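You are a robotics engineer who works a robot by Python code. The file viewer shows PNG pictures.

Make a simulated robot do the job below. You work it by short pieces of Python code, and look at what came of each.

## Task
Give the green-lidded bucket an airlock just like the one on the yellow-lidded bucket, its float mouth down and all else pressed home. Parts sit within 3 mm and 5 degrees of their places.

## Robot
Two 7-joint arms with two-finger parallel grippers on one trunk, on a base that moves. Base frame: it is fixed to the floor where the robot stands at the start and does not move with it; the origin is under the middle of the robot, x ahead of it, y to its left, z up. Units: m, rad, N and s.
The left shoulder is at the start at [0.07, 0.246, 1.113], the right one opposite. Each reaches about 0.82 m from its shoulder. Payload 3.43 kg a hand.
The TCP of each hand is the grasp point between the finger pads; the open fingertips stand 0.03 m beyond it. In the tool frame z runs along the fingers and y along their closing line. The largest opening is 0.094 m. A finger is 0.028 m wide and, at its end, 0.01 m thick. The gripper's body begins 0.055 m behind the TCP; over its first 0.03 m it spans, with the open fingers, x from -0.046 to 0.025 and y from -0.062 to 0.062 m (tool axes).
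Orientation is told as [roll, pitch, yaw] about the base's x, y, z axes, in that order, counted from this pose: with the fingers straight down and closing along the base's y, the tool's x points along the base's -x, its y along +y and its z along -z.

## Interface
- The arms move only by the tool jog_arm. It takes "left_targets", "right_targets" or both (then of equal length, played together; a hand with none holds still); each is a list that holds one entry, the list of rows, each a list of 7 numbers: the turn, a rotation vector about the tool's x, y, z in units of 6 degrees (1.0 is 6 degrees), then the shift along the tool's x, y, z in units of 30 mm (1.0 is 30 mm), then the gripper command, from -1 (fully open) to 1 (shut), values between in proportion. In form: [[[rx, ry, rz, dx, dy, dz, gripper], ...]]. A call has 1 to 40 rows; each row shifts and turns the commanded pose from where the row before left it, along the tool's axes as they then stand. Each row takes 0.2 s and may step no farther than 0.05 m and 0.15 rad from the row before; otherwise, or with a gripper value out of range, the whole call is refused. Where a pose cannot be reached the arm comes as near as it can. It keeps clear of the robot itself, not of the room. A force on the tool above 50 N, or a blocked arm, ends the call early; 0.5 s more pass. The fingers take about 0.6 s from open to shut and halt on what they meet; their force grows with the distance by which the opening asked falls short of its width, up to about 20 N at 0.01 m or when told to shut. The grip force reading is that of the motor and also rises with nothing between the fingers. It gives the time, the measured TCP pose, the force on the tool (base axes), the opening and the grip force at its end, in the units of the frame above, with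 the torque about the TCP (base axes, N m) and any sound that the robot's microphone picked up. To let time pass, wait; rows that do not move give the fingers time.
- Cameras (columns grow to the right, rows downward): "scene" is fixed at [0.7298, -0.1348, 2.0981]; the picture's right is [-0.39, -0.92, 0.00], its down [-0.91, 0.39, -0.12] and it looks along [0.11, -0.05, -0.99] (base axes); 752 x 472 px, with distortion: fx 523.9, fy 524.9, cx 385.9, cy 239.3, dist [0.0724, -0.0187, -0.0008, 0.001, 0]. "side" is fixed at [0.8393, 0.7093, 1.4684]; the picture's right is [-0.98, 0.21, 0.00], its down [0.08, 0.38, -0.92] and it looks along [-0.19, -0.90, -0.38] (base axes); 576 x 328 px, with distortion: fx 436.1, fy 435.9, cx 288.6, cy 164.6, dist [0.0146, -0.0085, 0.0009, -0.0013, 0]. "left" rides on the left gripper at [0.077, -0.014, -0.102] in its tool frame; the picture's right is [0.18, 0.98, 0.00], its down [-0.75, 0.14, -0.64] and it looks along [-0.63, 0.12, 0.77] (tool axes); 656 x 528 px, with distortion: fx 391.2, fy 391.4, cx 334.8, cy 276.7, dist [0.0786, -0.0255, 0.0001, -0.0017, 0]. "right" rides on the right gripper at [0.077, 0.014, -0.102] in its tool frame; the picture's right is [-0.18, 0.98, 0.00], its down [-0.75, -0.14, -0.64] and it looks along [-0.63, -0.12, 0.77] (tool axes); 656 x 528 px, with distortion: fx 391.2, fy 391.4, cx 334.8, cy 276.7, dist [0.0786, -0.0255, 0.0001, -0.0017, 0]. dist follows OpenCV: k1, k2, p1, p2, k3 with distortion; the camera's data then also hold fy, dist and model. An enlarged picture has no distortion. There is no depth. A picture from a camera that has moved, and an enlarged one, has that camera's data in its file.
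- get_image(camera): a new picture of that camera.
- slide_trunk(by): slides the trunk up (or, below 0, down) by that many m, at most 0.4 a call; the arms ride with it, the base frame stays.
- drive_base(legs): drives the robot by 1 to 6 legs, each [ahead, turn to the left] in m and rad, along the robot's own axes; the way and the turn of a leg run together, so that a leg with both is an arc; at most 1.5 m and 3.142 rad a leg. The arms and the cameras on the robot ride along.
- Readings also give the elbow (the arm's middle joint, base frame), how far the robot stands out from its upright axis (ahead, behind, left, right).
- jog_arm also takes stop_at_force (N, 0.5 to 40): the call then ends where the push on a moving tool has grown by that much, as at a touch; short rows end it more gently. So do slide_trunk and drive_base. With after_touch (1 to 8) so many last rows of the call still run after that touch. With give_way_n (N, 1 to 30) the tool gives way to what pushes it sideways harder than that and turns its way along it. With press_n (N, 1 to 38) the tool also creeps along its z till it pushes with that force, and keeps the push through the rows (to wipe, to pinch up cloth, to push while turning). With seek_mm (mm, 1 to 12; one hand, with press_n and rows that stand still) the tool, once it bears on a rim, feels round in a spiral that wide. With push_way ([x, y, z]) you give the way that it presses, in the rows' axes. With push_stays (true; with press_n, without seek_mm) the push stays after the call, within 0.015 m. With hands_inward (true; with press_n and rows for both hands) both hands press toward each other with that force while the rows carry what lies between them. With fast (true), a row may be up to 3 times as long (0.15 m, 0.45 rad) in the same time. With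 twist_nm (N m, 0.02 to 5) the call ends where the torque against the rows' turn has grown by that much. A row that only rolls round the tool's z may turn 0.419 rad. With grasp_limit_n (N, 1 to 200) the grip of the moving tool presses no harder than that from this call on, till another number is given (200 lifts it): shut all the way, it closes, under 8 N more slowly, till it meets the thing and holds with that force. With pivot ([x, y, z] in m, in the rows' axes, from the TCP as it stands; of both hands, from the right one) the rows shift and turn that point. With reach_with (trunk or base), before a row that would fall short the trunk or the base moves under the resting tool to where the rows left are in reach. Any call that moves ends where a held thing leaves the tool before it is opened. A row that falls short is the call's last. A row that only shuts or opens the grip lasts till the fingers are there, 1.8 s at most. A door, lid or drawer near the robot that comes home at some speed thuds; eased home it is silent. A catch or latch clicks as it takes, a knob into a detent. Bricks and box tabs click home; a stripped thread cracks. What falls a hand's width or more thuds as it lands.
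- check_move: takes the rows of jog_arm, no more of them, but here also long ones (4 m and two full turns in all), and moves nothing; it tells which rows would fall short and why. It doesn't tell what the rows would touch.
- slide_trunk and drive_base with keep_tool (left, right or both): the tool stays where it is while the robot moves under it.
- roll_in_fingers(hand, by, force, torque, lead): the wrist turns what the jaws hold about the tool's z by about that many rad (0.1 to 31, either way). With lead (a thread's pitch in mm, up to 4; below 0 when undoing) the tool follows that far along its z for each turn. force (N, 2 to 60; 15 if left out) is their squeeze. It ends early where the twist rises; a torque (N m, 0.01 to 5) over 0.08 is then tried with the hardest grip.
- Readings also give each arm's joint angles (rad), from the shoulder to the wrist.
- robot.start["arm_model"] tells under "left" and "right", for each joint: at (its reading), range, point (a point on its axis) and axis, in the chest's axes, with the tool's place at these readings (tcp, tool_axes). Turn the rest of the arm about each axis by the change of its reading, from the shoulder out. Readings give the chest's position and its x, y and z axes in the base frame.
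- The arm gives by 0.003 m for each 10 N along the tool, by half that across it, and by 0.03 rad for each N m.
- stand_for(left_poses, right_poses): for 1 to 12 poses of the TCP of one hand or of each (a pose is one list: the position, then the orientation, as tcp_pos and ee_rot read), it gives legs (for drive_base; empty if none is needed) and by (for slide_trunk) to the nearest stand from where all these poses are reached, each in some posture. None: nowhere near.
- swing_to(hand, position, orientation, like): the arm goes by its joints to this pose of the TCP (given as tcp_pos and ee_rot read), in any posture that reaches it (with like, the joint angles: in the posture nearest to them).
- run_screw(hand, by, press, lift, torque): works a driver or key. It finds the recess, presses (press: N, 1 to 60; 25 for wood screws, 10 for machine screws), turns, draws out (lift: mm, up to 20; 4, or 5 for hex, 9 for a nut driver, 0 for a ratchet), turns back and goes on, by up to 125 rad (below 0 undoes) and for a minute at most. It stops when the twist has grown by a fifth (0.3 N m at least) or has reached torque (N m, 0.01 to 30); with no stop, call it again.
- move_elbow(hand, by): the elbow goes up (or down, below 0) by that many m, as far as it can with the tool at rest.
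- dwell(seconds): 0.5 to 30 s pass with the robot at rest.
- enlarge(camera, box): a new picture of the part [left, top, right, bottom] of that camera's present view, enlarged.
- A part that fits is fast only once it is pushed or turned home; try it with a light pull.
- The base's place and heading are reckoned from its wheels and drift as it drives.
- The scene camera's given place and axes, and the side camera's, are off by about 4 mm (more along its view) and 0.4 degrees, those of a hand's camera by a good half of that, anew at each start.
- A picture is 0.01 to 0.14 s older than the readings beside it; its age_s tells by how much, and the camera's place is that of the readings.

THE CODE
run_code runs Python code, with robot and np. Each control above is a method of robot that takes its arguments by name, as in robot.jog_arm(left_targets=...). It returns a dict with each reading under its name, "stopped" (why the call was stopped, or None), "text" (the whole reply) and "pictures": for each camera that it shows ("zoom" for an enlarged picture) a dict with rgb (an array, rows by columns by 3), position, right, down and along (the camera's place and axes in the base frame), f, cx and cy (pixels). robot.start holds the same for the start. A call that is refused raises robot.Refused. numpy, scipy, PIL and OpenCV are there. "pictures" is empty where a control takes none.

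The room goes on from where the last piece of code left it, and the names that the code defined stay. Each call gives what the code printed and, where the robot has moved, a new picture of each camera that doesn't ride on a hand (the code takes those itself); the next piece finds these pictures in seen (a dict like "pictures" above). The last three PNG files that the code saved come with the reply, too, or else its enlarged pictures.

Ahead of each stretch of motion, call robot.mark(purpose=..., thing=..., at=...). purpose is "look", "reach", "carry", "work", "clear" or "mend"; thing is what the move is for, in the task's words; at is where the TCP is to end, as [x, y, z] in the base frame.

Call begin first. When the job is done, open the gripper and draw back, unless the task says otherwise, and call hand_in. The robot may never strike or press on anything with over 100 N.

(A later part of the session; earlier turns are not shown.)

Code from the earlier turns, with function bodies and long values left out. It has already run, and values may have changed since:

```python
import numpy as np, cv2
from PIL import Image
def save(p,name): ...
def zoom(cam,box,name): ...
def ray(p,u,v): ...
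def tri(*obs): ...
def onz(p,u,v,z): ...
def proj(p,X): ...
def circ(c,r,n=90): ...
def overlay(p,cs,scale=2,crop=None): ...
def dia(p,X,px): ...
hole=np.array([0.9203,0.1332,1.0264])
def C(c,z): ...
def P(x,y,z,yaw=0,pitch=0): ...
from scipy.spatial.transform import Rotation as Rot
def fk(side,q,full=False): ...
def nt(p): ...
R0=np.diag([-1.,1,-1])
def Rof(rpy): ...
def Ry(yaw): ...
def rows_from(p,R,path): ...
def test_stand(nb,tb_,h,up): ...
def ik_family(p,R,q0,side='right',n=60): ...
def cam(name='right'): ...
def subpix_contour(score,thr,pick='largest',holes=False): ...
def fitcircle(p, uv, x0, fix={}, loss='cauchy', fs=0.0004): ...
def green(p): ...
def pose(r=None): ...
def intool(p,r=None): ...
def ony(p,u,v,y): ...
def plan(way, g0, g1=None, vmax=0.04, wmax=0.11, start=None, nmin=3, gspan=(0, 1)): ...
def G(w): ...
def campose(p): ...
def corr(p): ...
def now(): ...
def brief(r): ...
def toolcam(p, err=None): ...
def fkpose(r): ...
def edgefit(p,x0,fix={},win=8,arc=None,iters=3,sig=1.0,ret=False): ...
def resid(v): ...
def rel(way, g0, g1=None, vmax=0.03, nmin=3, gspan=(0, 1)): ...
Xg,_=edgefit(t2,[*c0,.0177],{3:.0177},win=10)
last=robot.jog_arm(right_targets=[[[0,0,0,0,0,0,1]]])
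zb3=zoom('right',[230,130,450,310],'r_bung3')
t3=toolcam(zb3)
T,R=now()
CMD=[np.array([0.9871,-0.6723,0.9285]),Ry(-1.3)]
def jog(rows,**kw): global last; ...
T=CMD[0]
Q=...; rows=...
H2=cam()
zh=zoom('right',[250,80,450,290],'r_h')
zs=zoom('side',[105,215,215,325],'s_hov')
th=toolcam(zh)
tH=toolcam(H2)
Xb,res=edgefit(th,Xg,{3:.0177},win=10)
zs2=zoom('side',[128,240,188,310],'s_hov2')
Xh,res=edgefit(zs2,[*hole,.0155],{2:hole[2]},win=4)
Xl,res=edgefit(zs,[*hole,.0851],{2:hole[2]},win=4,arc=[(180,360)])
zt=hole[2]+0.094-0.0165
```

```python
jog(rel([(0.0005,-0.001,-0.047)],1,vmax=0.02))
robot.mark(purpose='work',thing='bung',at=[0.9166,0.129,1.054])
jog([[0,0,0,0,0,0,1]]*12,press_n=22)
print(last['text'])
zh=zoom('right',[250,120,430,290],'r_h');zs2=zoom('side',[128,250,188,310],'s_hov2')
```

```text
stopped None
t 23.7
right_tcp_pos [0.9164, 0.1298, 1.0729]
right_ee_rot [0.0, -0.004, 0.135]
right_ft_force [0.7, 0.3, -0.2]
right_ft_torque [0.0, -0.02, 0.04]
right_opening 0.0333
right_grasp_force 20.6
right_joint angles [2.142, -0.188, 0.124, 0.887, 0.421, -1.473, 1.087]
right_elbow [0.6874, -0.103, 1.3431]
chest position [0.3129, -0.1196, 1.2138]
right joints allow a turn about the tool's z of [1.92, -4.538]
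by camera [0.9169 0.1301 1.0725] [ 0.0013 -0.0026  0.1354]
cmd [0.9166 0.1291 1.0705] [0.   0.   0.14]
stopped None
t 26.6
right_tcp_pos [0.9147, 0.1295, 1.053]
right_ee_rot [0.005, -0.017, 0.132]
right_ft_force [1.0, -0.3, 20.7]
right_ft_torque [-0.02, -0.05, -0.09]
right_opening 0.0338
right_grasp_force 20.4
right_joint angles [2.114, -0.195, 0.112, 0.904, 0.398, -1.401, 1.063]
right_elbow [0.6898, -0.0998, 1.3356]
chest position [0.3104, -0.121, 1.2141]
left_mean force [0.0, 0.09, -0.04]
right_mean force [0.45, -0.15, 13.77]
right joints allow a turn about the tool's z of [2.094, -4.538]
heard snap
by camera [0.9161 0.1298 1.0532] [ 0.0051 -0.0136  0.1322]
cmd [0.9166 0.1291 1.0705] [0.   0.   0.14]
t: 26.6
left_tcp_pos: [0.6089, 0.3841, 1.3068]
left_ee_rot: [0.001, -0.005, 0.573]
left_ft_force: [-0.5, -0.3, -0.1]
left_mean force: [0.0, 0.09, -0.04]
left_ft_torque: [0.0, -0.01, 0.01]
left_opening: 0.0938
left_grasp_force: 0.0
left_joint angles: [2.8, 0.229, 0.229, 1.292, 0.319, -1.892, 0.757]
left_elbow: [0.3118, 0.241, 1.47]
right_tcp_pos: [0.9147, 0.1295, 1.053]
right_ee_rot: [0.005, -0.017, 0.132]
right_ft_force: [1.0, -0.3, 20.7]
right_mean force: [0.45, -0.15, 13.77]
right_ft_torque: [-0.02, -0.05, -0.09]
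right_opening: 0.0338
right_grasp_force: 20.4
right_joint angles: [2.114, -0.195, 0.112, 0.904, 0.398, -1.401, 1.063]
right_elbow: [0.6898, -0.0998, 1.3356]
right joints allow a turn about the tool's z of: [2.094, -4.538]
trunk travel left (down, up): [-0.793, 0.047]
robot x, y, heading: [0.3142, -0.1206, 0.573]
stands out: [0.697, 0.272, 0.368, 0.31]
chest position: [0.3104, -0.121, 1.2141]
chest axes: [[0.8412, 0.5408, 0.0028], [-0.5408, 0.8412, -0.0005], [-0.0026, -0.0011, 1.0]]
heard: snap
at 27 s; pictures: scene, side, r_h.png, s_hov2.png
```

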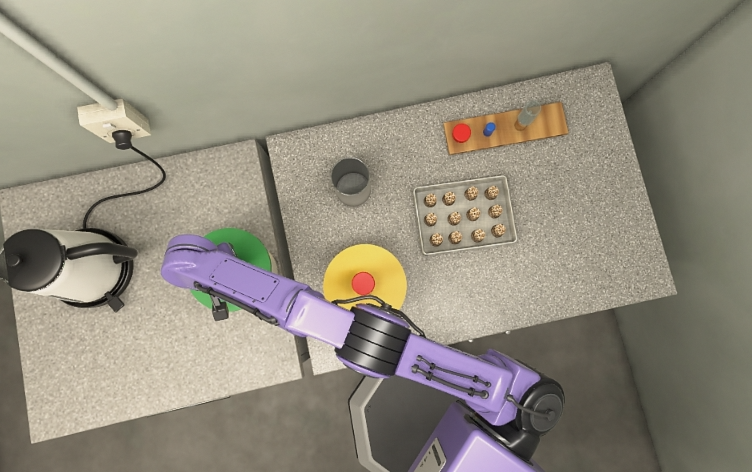

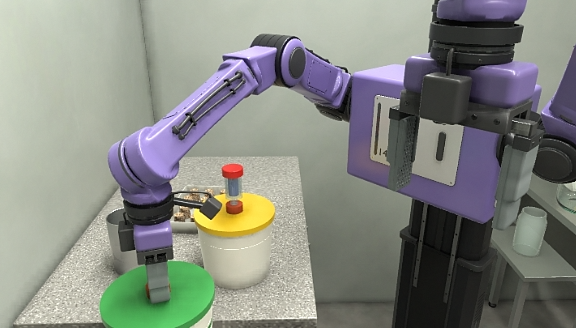

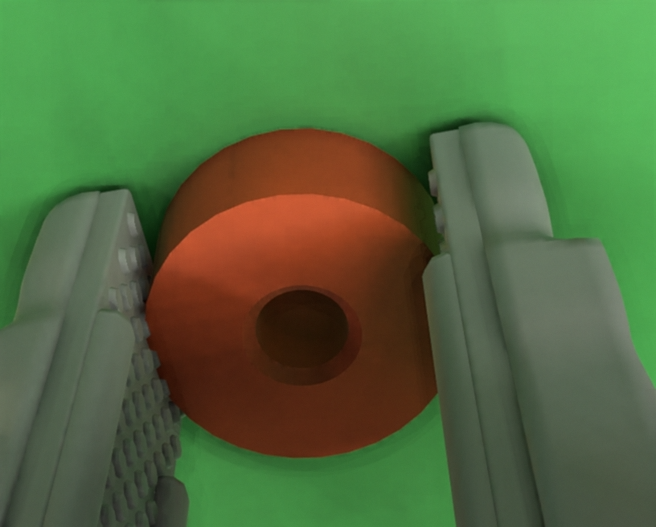

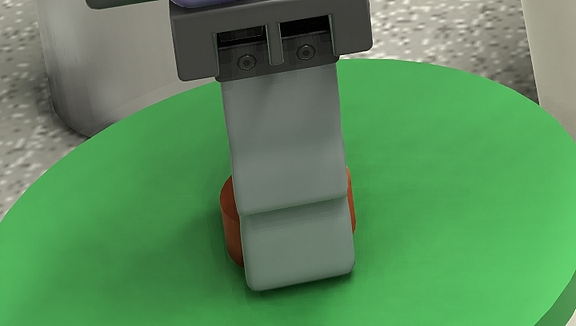

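```python
th=toolcam(zh);Xb2,res=edgefit(th,Xb,{3:.0177},win=14);print('bung',Xb2,res)
r=robot.dwell(seconds=0.5);brief(r)
Image.fromarray(overlay(zs2,[(C(Xl,hole[2]+.016),.0177),(C(Xl,hole[2]),.0177)],3,[170,120,420,326])).save('o.png')
```

```text
bung [ 0.0013  0.0001 -0.0167  0.0177] 7.097068934014926e-05
stopped None
t 27.1
right_tcp_pos [0.9147, 0.1295, 1.053]
right_ee_rot [0.005, -0.017, 0.132]
right_ft_force [0.0, 0.1, 20.5]
right_ft_torque [-0.03, -0.09, -0.1]
right_opening 0.0336
right_grasp_force 20.7
right_joint angles [2.114, -0.195, 0.112, 0.904, 0.398, -1.401, 1.063]
right_elbow [0.6898, -0.0998, 1.3356]
chest position [0.3105, -0.1209, 1.2141]
left_mean force [-0.13, -0.02, 0.25]
right_mean force [0.61, -0.52, 20.55]
by camera [0.9161 0.1298 1.0532] [ 0.0051 -0.0136  0.1322]
at 27 s; pictures: scene, side, o.png
```

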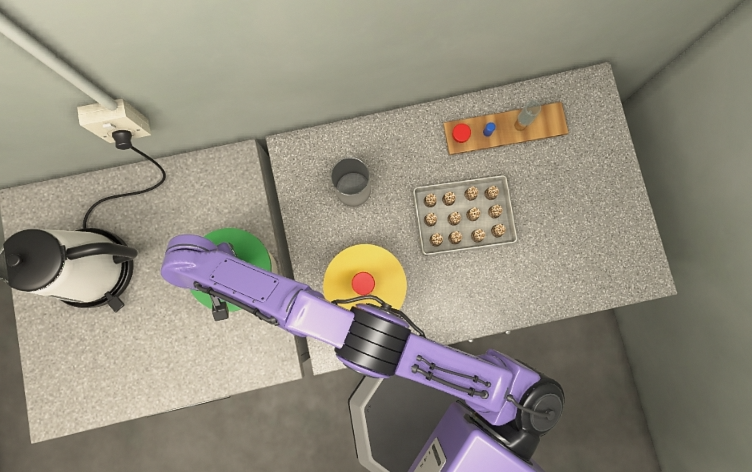

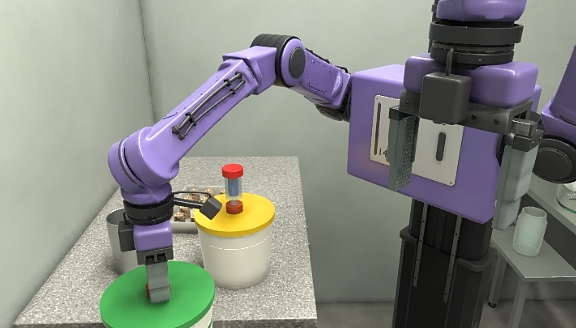

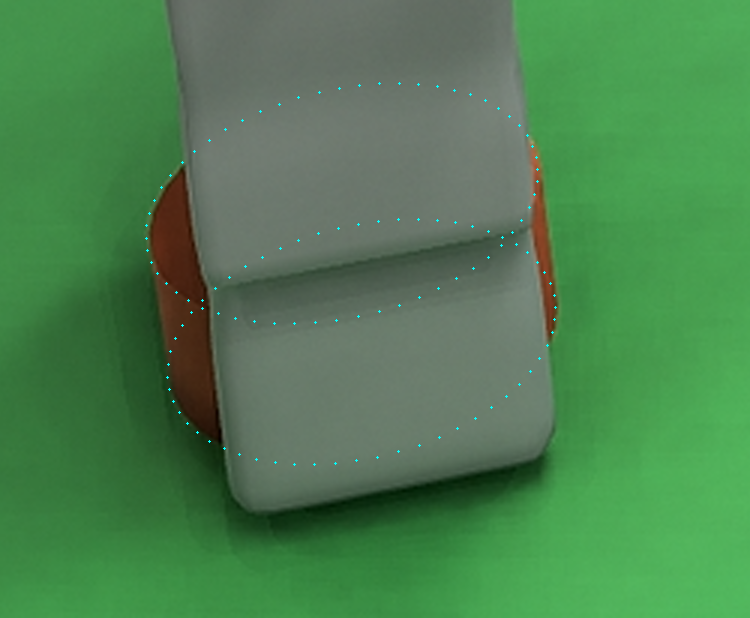

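```python
robot.mark(purpose='work',thing='bung',at=[0.9166,0.129,1.054])
jog([[0,0,0,0,0,0,1]]*7,press_n=4,push_way=[0,0,-1])
zh=zoom('right',[250,120,430,290],'r_h');zs2=zoom('side',[128,250,188,310],'s_hov2')
th=toolcam(zh);Xb2,res=edgefit(th,Xb,{3:.0177},win=14);print('bung',Xb2,res)
Image.fromarray(overlay(zs2,[(C(Xl,hole[2]+.016),.0177),(C(Xl,hole[2]),.0177)],3,[170,120,420,326])).save('o.png')
```

```text
stopped None
t 29.1
right_tcp_pos [0.9153, 0.1301, 1.0611]
right_ee_rot [0.0, -0.004, 0.136]
right_ft_force [-1.0, -0.2, 0.3]
right_ft_torque [0.05, -0.01, 0.01]
right_opening 0.0336
right_grasp_force 20.5
right_joint angles [2.129, -0.19, 0.12, 0.899, 0.41, -1.442, 1.075]
right_elbow [0.6885, -0.1019, 1.339]
chest position [0.3131, -0.1197, 1.2135]
left_mean force [-0.01, -0.37, 0.0]
right_mean force [-0.68, -0.58, 2.16]
right joints allow a turn about the tool's z of [1.92, -4.538]
heard pop
by camera [0.9159 0.1293 1.0617] [ 0.0016 -0.0018  0.1363]
cmd [0.9166 0.1291 1.0705] [0.   0.   0.14]
bung [ 0.0007  0.0002 -0.0159  0.0177] 5.534013091928504e-05
at 29 s; pictures: scene, side, r_h.png, s_hov2.png, o.png
```

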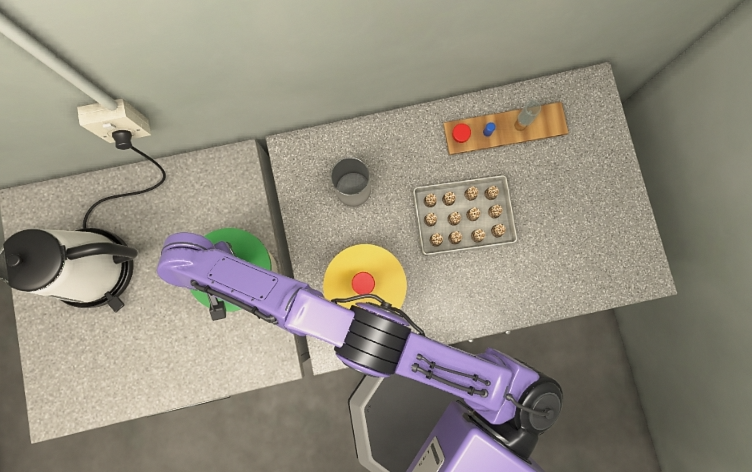

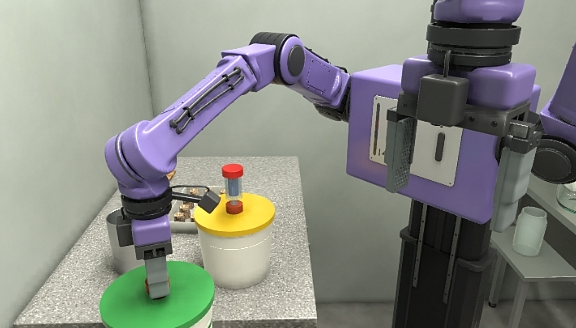

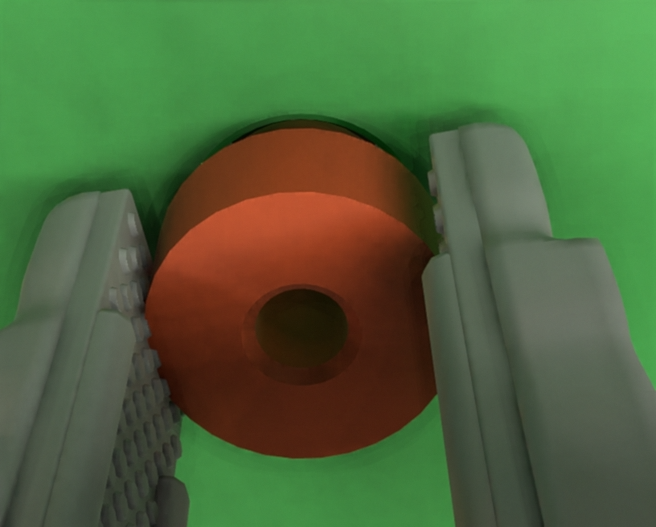

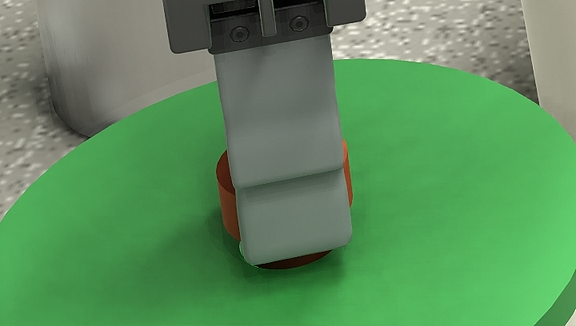

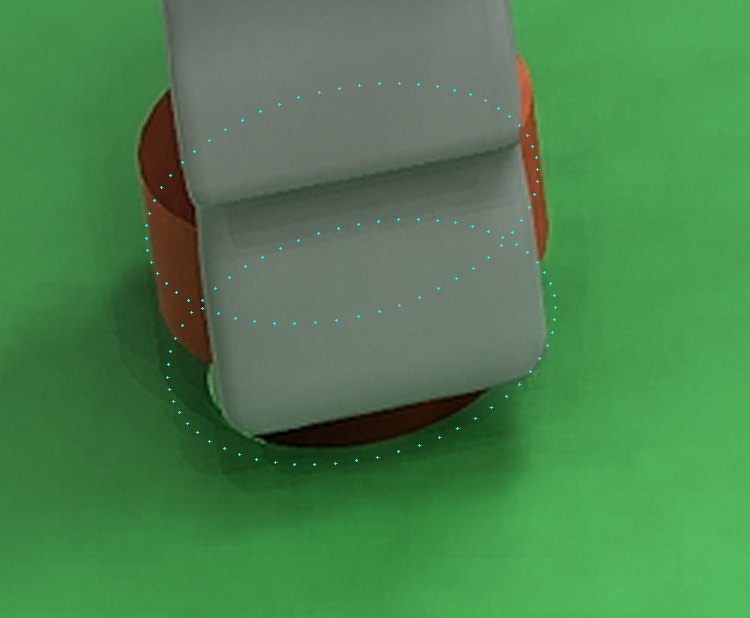

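```python
robot.mark(purpose='mend',thing='bung',at=[0.9166,0.129,1.053])
jog(rel([(0,0,0.009)],1,nmin=2))
jog([[0,0,0,0,0,0,1]]*12,press_n=28)
zh=zoom('right',[250,120,430,290],'r_h');zs2=zoom('side',[128,250,188,310],'s_hov2')
th=toolcam(zh);Xb2,res=edgefit(th,Xb,{3:.0177},win=14);print('bung',Xb2,res)
Image.fromarray(overlay(zs2,[(C(Xl,hole[2]+.016),.0177),(C(Xl,hole[2]),.0177)],3,[170,120,420,326])).save('o.png')
```

```text
stopped None
t 30.5
right_tcp_pos [0.9169, 0.1304, 1.0701]
right_ee_rot [0.0, -0.004, 0.136]
right_ft_force [0.5, 0.6, -0.4]
right_ft_torque [-0.01, -0.03, -0.02]
right_opening 0.0336
right_grasp_force 19.6
right_joint angles [2.143, -0.188, 0.124, 0.897, 0.417, -1.461, 1.084]
right_elbow [0.6888, -0.1026, 1.3439]
chest position [0.3132, -0.1197, 1.2135]
right joints allow a turn about the tool's z of [1.92, -4.538]
by camera [0.9155 0.13   1.0697] [ 0.0003 -0.0014  0.1378]
cmd [0.9166 0.1291 1.0795] [0.   0.   0.14]
stopped None
t 33.1
right_tcp_pos [0.9146, 0.13, 1.0505]
right_ee_rot [0.001, -0.015, 0.135]
right_ft_force [1.9, 1.0, 27.0]
right_ft_torque [-0.27, 0.03, -0.04]
right_opening 0.0337
right_grasp_force 19.6
right_joint angles [2.105, -0.195, 0.11, 0.894, 0.398, -1.407, 1.065]
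right_elbow [0.6926, -0.1011, 1.3337]
chest position [0.3094, -0.1218, 1.2131]
left_mean force [-0.05, 0.01, -0.03]
right_mean force [1.56, 0.44, 15.71]
right joints allow a turn about the tool's z of [2.094, -4.538]
heard snap
by camera [0.9161 0.1291 1.0498] [ 0.0022 -0.0138  0.1341]
cmd [0.9166 0.1291 1.0795] [0.   0.   0.14]
bung [ 0.0014  0.0001 -0.0144  0.0177] 5.869391752718299e-05
at 33 s; pictures: scene, side, r_h.png, s_hov2.png, o.png
```

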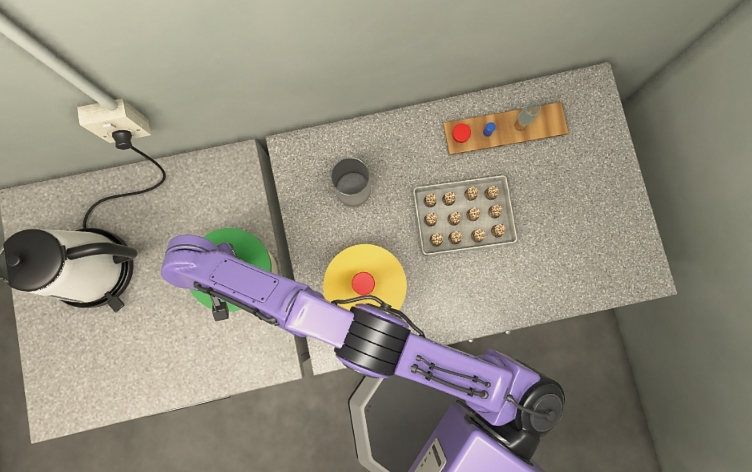

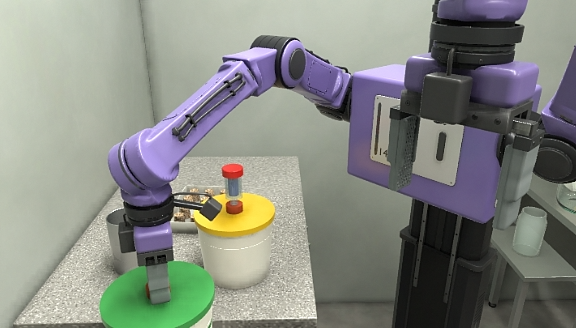

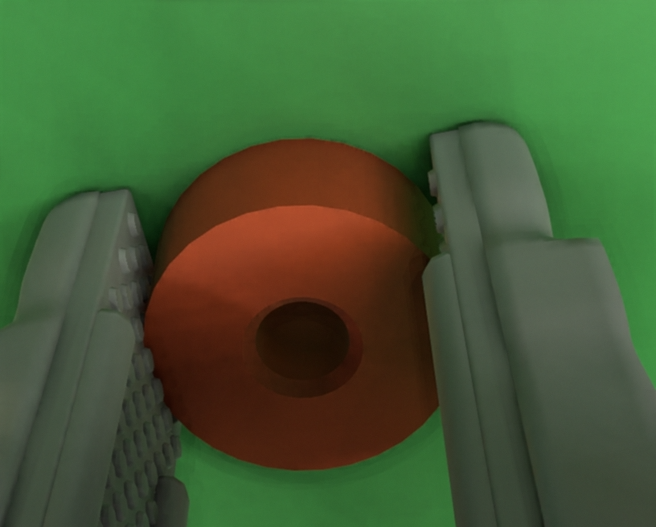

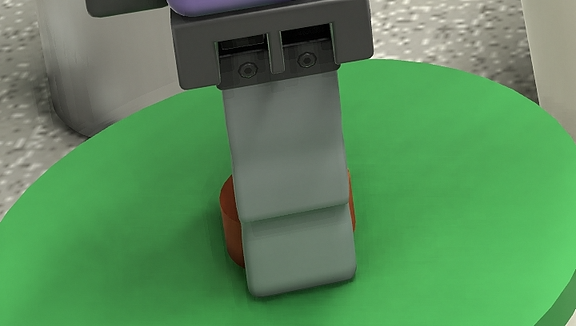

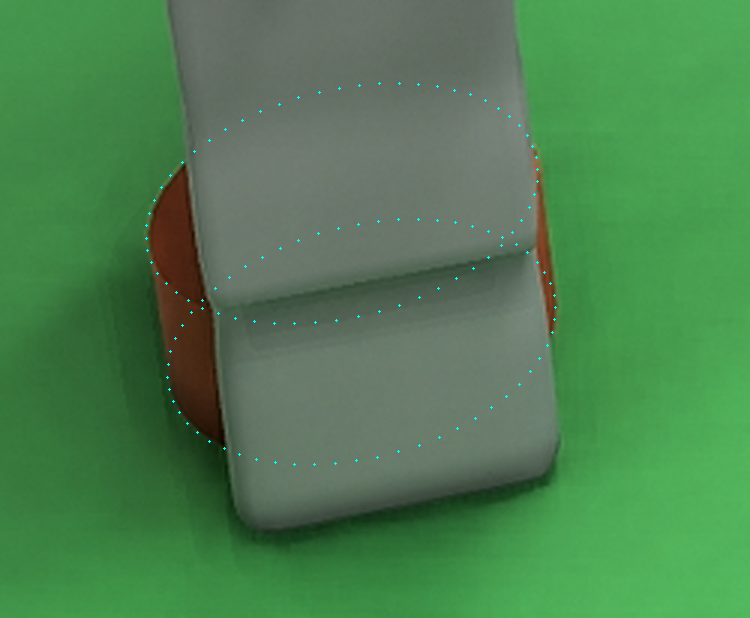

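```python
robot.mark(purpose='work',thing='bung',at=[0.9166,0.129,1.051])
def up(dz,g=1,n=2,still=3):
    global last
    last=robot.jog_arm(right_targets=[[[0,0,0,0,0,-dz/0.03/n,g]]*n+[[0,0,0,0,0,0,g]]*still])
    f=last['right_mean force'];print('up',round(dz,4),'F',f,last['right_ft_force'],last['right_tcp_pos'],last.get('heard'),last['stopped']);return f[2]
f0=27.0
f1=up(0.001,n=1)
if f1>15:
    f2=up(0.005)
    k=(f1-f2)/0.005;print('stiffness',k)
```

```text
up 0.001 F [1.89, 0.54, 24.02] [2.0, 0.6, 24.4] [0.9146, 0.1301, 1.0505] None None
up 0.005 F [0.47, -0.43, 15.71] [0.6, 0.2, 15.8] [0.9146, 0.1301, 1.0505] None None
stiffness 1661.9999999999998
at 35 s; pictures: scene, side
```

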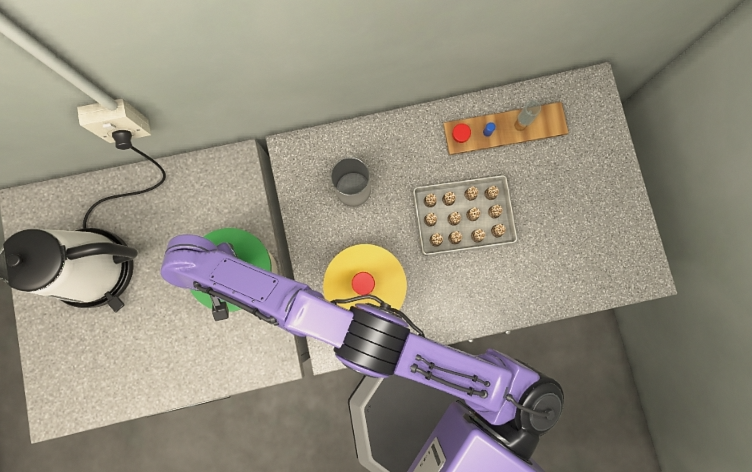

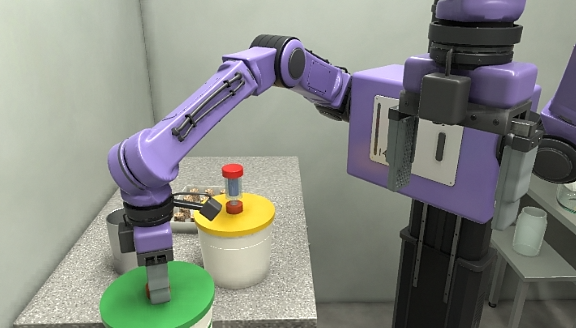

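```python
f3=up(0.0108,n=3)
brief(last)
zs2=zoom('side',[128,250,188,310],'s_hov2')
Image.fromarray(overlay(zs2,[(C(Xl,hole[2]+.016),.0177),(C(Xl,hole[2]),.0177)],3,[170,120,420,326])).save('o.png')
```

```text
up 0.0108 F [0.71, -1.78, -2.08] [0.2, -2.6, -2.8] [0.9147, 0.1302, 1.0505] None None
stopped None
t 36.4
right_tcp_pos [0.9147, 0.1302, 1.0505]
right_ee_rot [-0.002, -0.008, 0.133]
right_ft_force [0.2, -2.6, -2.8]
right_ft_torque [0.01, -0.2, -0.07]
right_opening 0.0336
right_grasp_force 20.1
right_joint angles [2.121, -0.197, 0.113, 0.915, 0.398, -1.405, 1.066]
right_elbow [0.6901, -0.1022, 1.3368]
chest position [0.3135, -0.1193, 1.2135]
left_mean force [0.29, -0.13, -0.18]
right_mean force [0.71, -1.78, -2.08]
right joints allow a turn about the tool's z of [1.92, -4.538]
by camera [0.9166 0.1291 1.0502] [-0.0021 -0.0056  0.1329]
at 36 s; pictures: scene, side, s_hov2.png, o.png
```

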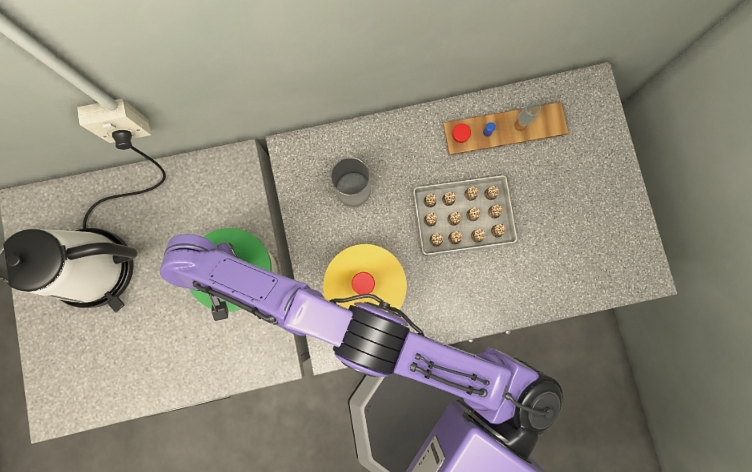

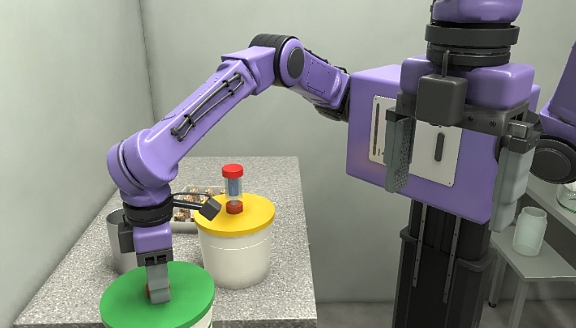

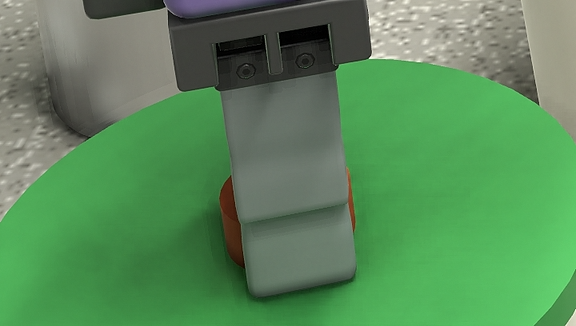

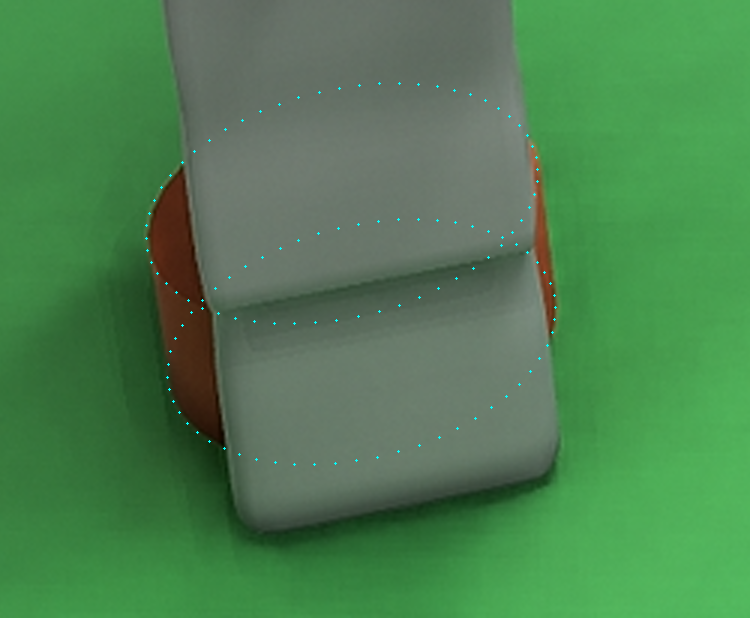

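```python
CMD=[np.array([0.9166,0.1291,1.0505]),Ry(0.14)]
T=CMD[0]
bodyR=np.array([1.0004,-0.6063,0.989]);fltR=np.array([1.0149,-0.5277,0.9187]);capR=np.array([1.0348,-0.4671,0.8947])
robot.mark(purpose='clear',thing='bung',at=[0.9166,0.129,1.09])
jog([[0,0,0,0,0,0,G(0.06)]])
rows,Q=plan([(T[0],T[1],1.085,0.14),(0.935,0.07,1.125,0.05),(0.985,-0.15,1.14,-0.3),(1.0,-0.45,1.11,-0.72),(bodyR[0],bodyR[1],1.055,-0.95)],G(0.06),start=tuple(CMD))
print(len(rows));c=robot.check_move(right_targets=[rows])['text'];print(c)
if c.startswith('every'):
    robot.mark(purpose='reach',thing='airlock body',at=[1.0,-0.606,0.981])
    jog(rows)
    zb=zoom('right',[230,60,450,250],'r_body');zs=zoom('side',[120,110,200,190],'s_hov');zs3=zoom('side',[128,250,188,310],'s_bung')
```

```text
stopped None
t 37.2
right_tcp_pos [0.9155, 0.131, 1.0517]
right_ee_rot [0.003, -0.002, 0.142]
right_ft_force [-0.2, -0.7, 0.1]
right_ft_torque [0.02, 0.01, 0.01]
right_opening 0.0597
right_grasp_force 0.1
right_joint angles [2.117, -0.192, 0.119, 0.908, 0.403, -1.415, 1.059]
right_elbow [0.6917, -0.1037, 1.3348]
chest position [0.3132, -0.1191, 1.2136]
left_mean force [-0.05, -0.13, -0.1]
right_mean force [0.18, -0.7, -0.6]
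right joints allow a turn about the tool's z of [1.92, -4.538]
by camera [0.9148 0.1293 1.0507] [0.0032 0.0014 0.1431]
cmd [0.9166 0.1291 1.0505] [0.   0.   0.14]
24
every row is in reach
stopped None
t 42.5
right_tcp_pos [0.9993, -0.6055, 1.0575]
right_ee_rot [0.0, -0.003, -0.95]
right_ft_force [0.3, 0.7, 0.1]
right_ft_torque [0.02, -0.03, -0.01]
right_opening 0.0597
right_grasp_force 0.1
right_joint angles [2.604, 0.93, -0.787, 0.906, 0.278, -1.431, 0.845]
right_elbow [0.7201, -0.4422, 1.3367]
chest position [0.3131, -0.1206, 1.2144]
right joints allow a turn about the tool's z of [2.269, -4.014]
by camera [ 1.0011 -0.6068  1.0572] [-0.0025 -0.003  -0.9497]
cmd [ 1.0004 -0.6063  1.055 ] [ 0.    0.   -0.95]
at 43 s; pictures: scene, side, r_body.png, s_hov.png, s_bung.png
```

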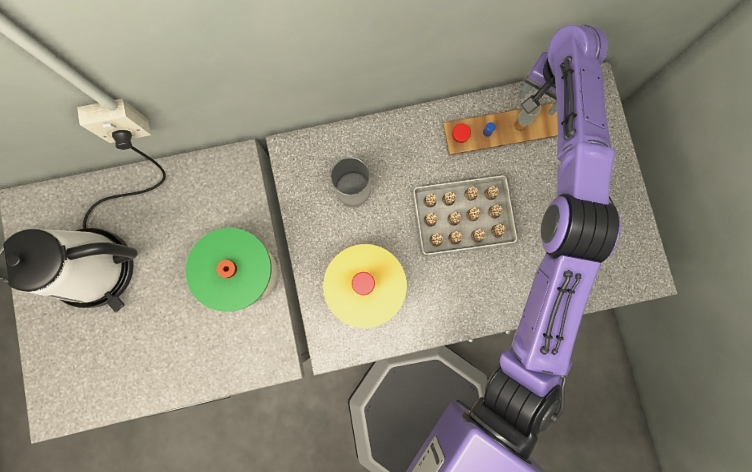

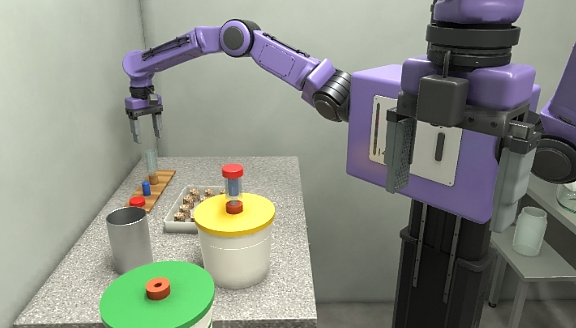

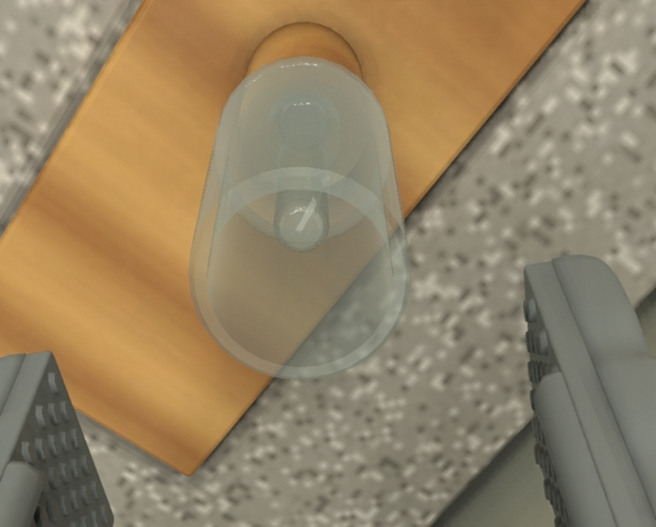

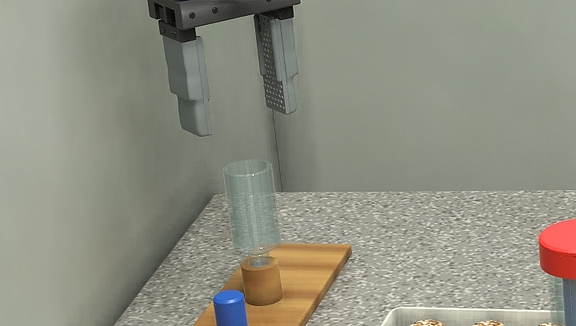

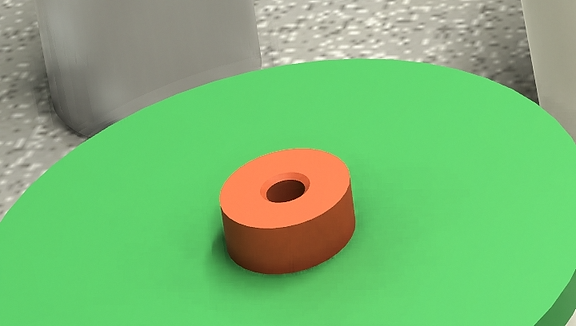

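```python
tb2=toolcam(zb);c0=onz(tb2,300,272,-0.0685);print(c0)
Xy,res=edgefit(tb2,[*c0,.0173],{2:-0.0685},win=5);print(Xy,res)
print(edgefit(tb2,Xy,{3:0.0174},win=5))
Xs,res=edgefit(tb2,[*Xy[:2],-.0685-.107,.014],{2:-.0685-.107},win=8,arc=[(110,250)]);print('stand foot',Xs,res)
Image.fromarray(overlay(tb2,[(Xy[:3],Xy[3]),(Xy[:3]-[0,0,.0625],Xy[3]),(Xy[:3]-[0,0,.107],.014)],2,[150,0,450,400])).save('o.png')
Xbs,res=edgefit(zs3,[*Xl[:2],1.0424,.0176],{2:1.0424},win=4);print('bung in side view',Xbs,res)
```

```text
[-0.002  -0.0003 -0.0685]
[-0.001  -0.0009 -0.0685  0.0176] 0.00013104037228344433
(array([-0.0018, -0.0007, -0.0665,  0.0174]), 0.00014168248254664735)
stand foot [-0.0014 -0.0002 -0.1755  0.0134] 7.153609527173026e-05
bung in side view [0.9209 0.1329 1.0424 0.0177] 1.79802111092333e-05
at 43 s; pictures: o.png
```

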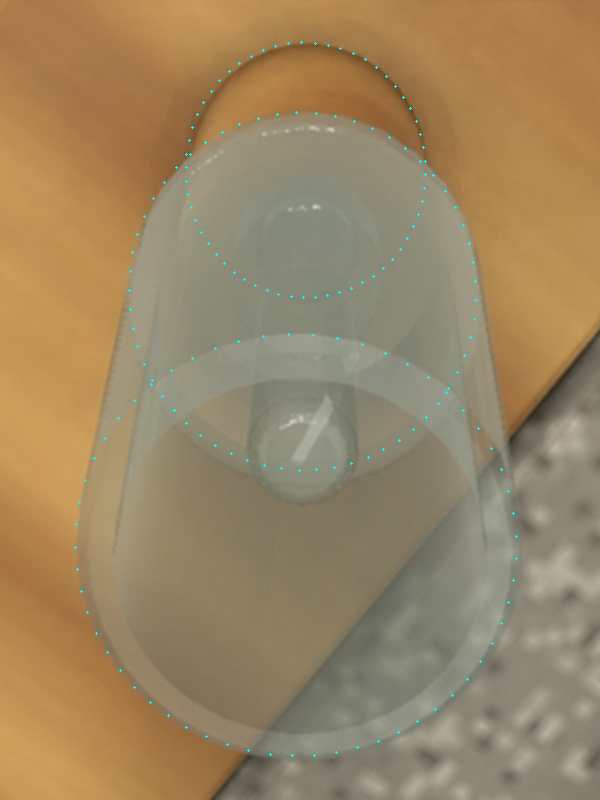

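```python
jog(rel([(-0.0012,-0.0008,-0.076)],G(0.06),vmax=0.025))
zb=zoom('right',[230,100,450,330],'r_body');tb2=toolcam(zb)
Xy,res=edgefit(tb2,[0,0,.008,.0175],{3:.0175},win=10);print(Xy,res)
Image.fromarray(overlay(tb2,[(Xy[:3],Xy[3]),(Xy[:3]-[0,0,.0625],Xy[3]),(Xy[:3]-[0,0,.107],.0135)],2,[150,0,500,527])).save('o.png')
```

```text
stopped None
t 44.1
right_tcp_pos [0.9983, -0.6045, 0.9799]
right_ee_rot [-0.002, -0.001, -0.947]
right_ft_force [1.1, 0.1, -0.8]
right_ft_torque [-0.02, 0.01, 0.02]
right_opening 0.0597
right_grasp_force 0.1
right_joint angles [2.443, 1.018, -0.682, 0.918, 0.232, -1.262, 0.778]
right_elbow [0.7309, -0.4478, 1.3038]
chest position [0.3133, -0.1209, 1.2144]
right joints allow a turn about the tool's z of [2.443, -4.014]
by camera [ 0.9984 -0.6055  0.9793] [-0.0026 -0.0024 -0.9487]
cmd [ 0.9991 -0.6058  0.979 ] [ 0.    0.   -0.95]
[-0.0009  0.0013  0.0104  0.0175] 5.14331749518742e-05
at 44 s; pictures: scene, side, r_body.png, o.png
```

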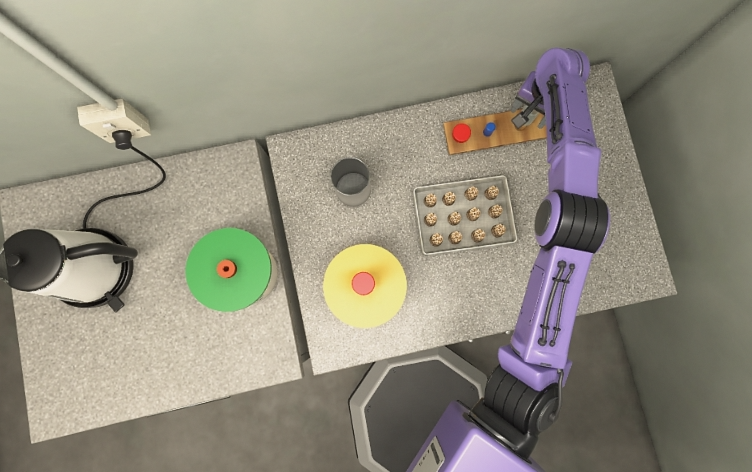

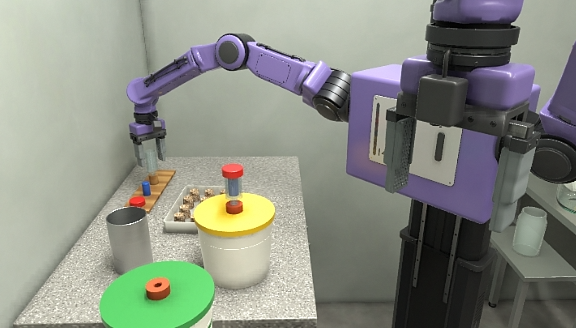

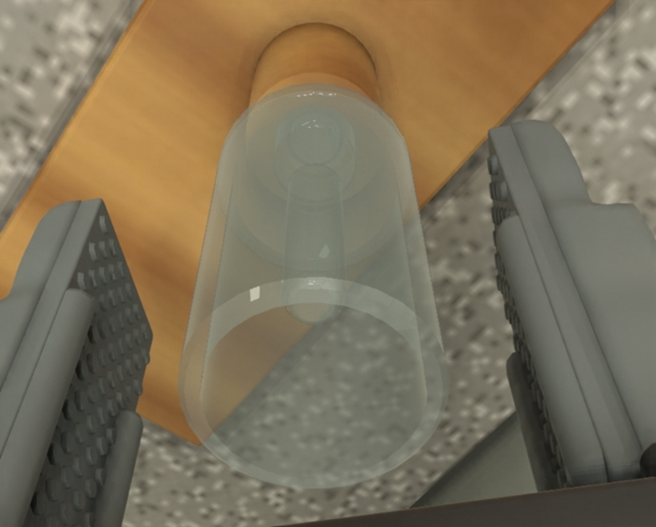

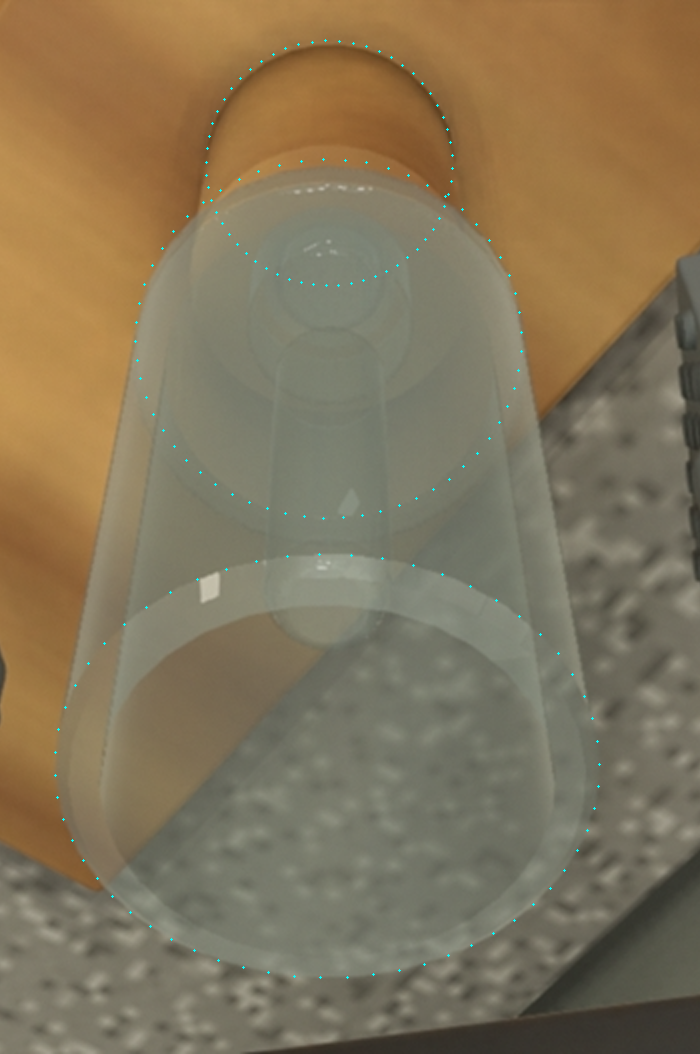

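```python
jog([[0,0,0,0,0.001/0.03,0,G(0.045)],[0,0,0,0,0,0,1]])
robot.mark(purpose='carry',thing='airlock body',at=[0.9166,0.129,1.103])
jog([[0,0,0,0,0,-0.005/0.03,1]]*8,stop_at_force=6)
zb=zoom('right',[230,100,450,330],'r_body');tb2=toolcam(zb)
Xy,res=edgefit(tb2,[0,0,.0104,.0175],{3:.0175},win=10);print(Xy,res)
zs=zoom('side',[125,125,185,190],'s_hov')
```

```text
stopped None
t 45.1
right_tcp_pos [0.9983, -0.6029, 0.9809]
right_ee_rot [-0.002, -0.001, -0.948]
right_ft_force [0.3, 0.7, 0.7]
right_ft_torque [-0.02, 0.03, 0.02]
right_opening 0.0348
right_grasp_force 20.0
right_joint angles [2.44, 1.016, -0.679, 0.915, 0.234, -1.264, 0.782]
right_elbow [0.7319, -0.4499, 1.3007]
chest position [0.3131, -0.1208, 1.2145]
right joints allow a turn about the tool's z of [2.443, -4.014]
by camera [ 1.0002 -0.6056  0.9807] [-0.0018 -0.0025 -0.9483]
cmd [ 0.9999 -0.6052  0.979 ] [ 0.    0.   -0.95]
stopped None
t 47.2
right_tcp_pos [0.9985, -0.6031, 1.0196]
right_ee_rot [-0.001, -0.002, -0.947]
right_ft_force [-0.3, 0.2, -0.8]
right_ft_torque [-0.03, -0.01, -0.03]
right_opening 0.0348
right_grasp_force 19.8
right_joint angles [2.536, 0.962, -0.754, 0.929, 0.26, -1.34, 0.808]
right_elbow [0.7279, -0.443, 1.3254]
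chest position [0.3133, -0.1208, 1.2144]
right joints allow a turn about the tool's z of [2.443, -4.014]
by camera [ 0.9997 -0.604   1.0195] [-0.0002 -0.0014 -0.948 ]
cmd [ 0.9999 -0.6052  1.019 ] [ 0.    0.   -0.95]
[-0.0006  0.0002  0.0098  0.0175] 4.7077232239359224e-05
at 47 s; pictures: scene, side, r_body.png, s_hov.png
```

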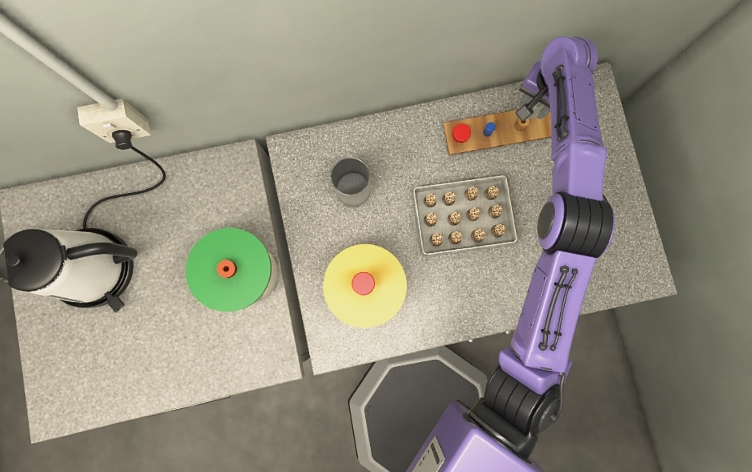

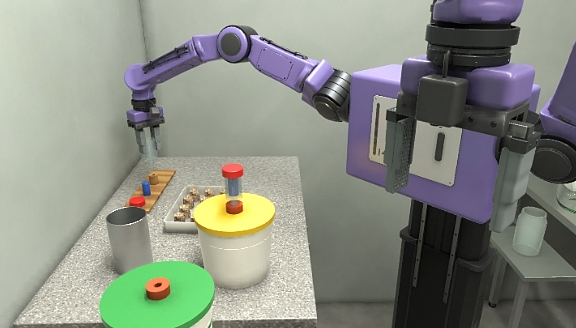

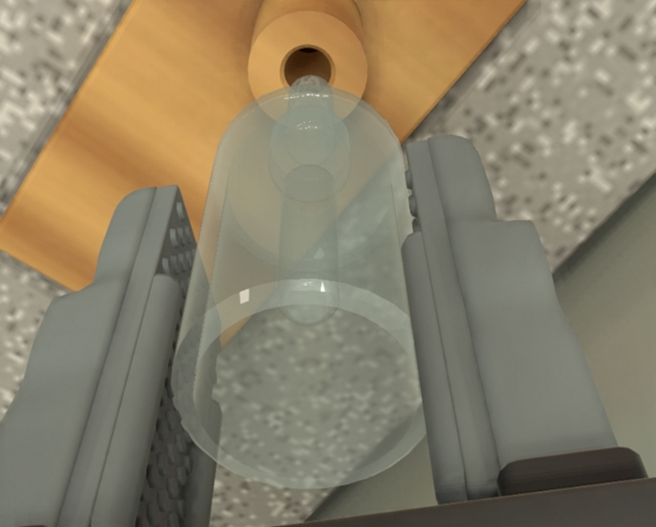

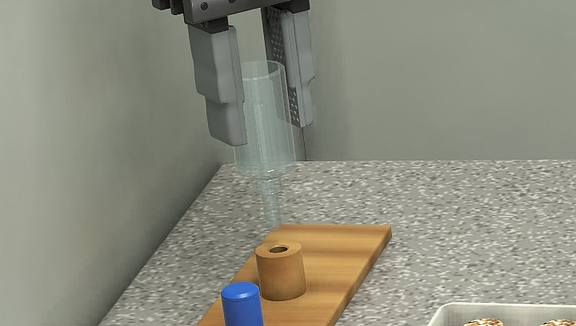

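```python
T=CMD[0]
rows,Q=plan([(T[0],T[1]+.02,1.07,-0.93),(1.0,-0.42,1.15,-0.68),(0.985,-0.14,1.175,-0.29),(0.94,0.06,1.17,0.04),(0.9170,0.1291,1.150,0.14)],1,start=tuple(CMD))
print(len(rows));c=robot.check_move(right_targets=[rows])['text'];print(c)
if c.startswith('every'):
    jog(rows)
    zb=zoom('right',[280,90,390,190],'r_body');zs=zoom('side',[128,245,188,305],'s_hov');H3=cam();save(H3,'h.png')
```

```text
24
every row is in reach
stopped None
t 52.5
right_tcp_pos [0.9176, 0.1299, 1.1512]
right_ee_rot [0.004, 0.0, 0.137]
right_ft_force [0.1, 1.9, 0.4]
right_ft_torque [0.0, 0.02, 0.01]
right_opening 0.0348
right_grasp_force 19.8
right_joint angles [2.206, -0.19, 0.11, 0.761, 0.55, -1.716, 1.171]
right_elbow [0.6827, -0.1058, 1.3547]
chest position [0.313, -0.1208, 1.2139]
right joints allow a turn about the tool's z of [1.92, -4.538]
by camera [0.9166 0.129  1.1509] [ 0.0025 -0.0001  0.1373]
cmd [0.917  0.1291 1.15  ] [0.   0.   0.14]
at 52 s; pictures: scene, side, r_body.png, s_hov.png, h.png
```

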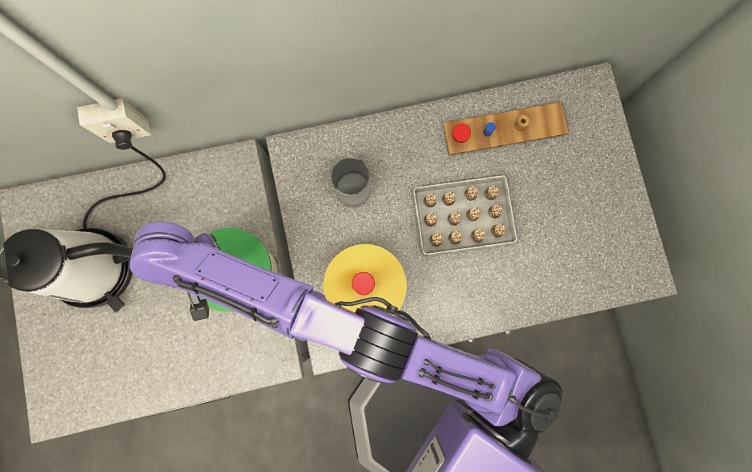

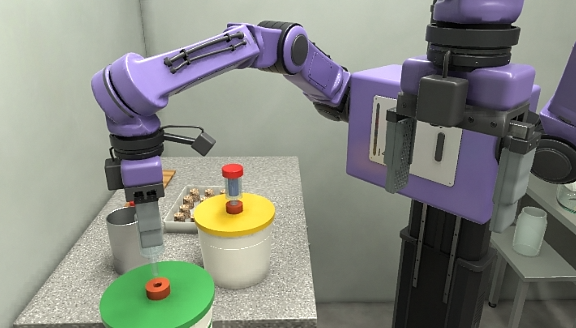

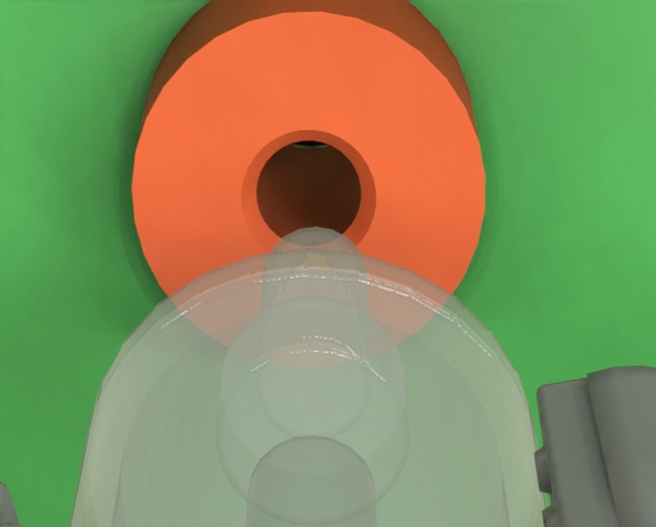

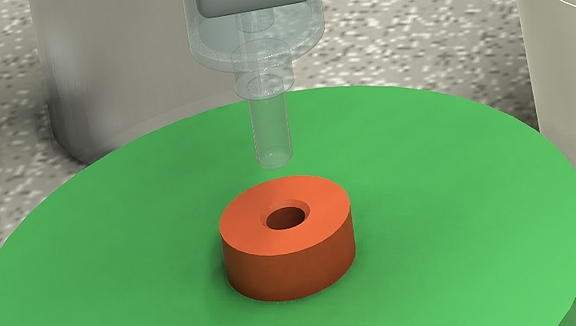

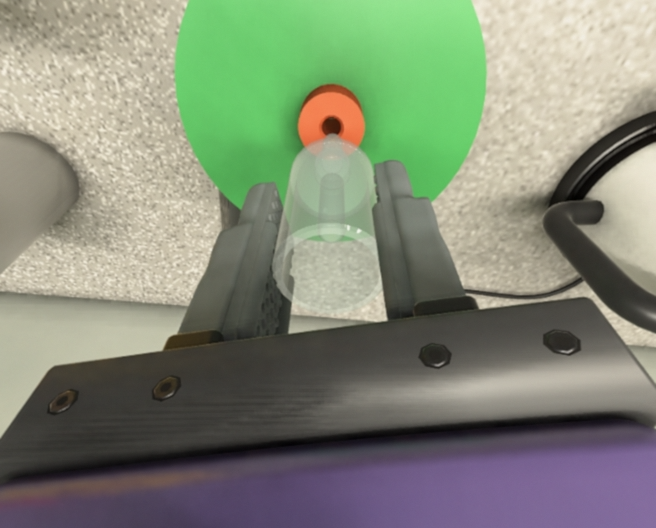

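```python
t=toolcam(zb);Xu,res=edgefit(t,[0,0,-.115,.0177],{3:.0177},win=14,arc=[(55,305)]);print('bung in hand',Xu,res)
Xst,res=edgefit(t,[-.0006,.0002,-.093,.005],{2:-.093,3:.005},win=8,arc=[(100,260)]);print('stem tip',Xst,res)
cs_=[(C(Xbs,1.0424+dz),rr) for dz,rr in [(0,.0177),(.021,.005),(.047,.0078),(.061,.0175)]]
Image.fromarray(np.hstack([overlay(zs,cs_,3,[170,0,400,326]),overlay(t,[(Xu[:3],Xu[3]),(Xst[:3],.005),([-.0006,.0002,-.067],.0078),([-.0006,.0002,-.0522],.0175)],2,[100,0,540,489])])).save('o.png')
```

```text
bung in hand [-0.     -0.0004 -0.1129  0.0177] 2.419535432780437e-05
stem tip [ 0.0006  0.0002 -0.093   0.005 ] 2.3852958656207356e-05
at 52 s; pictures: o.png
```

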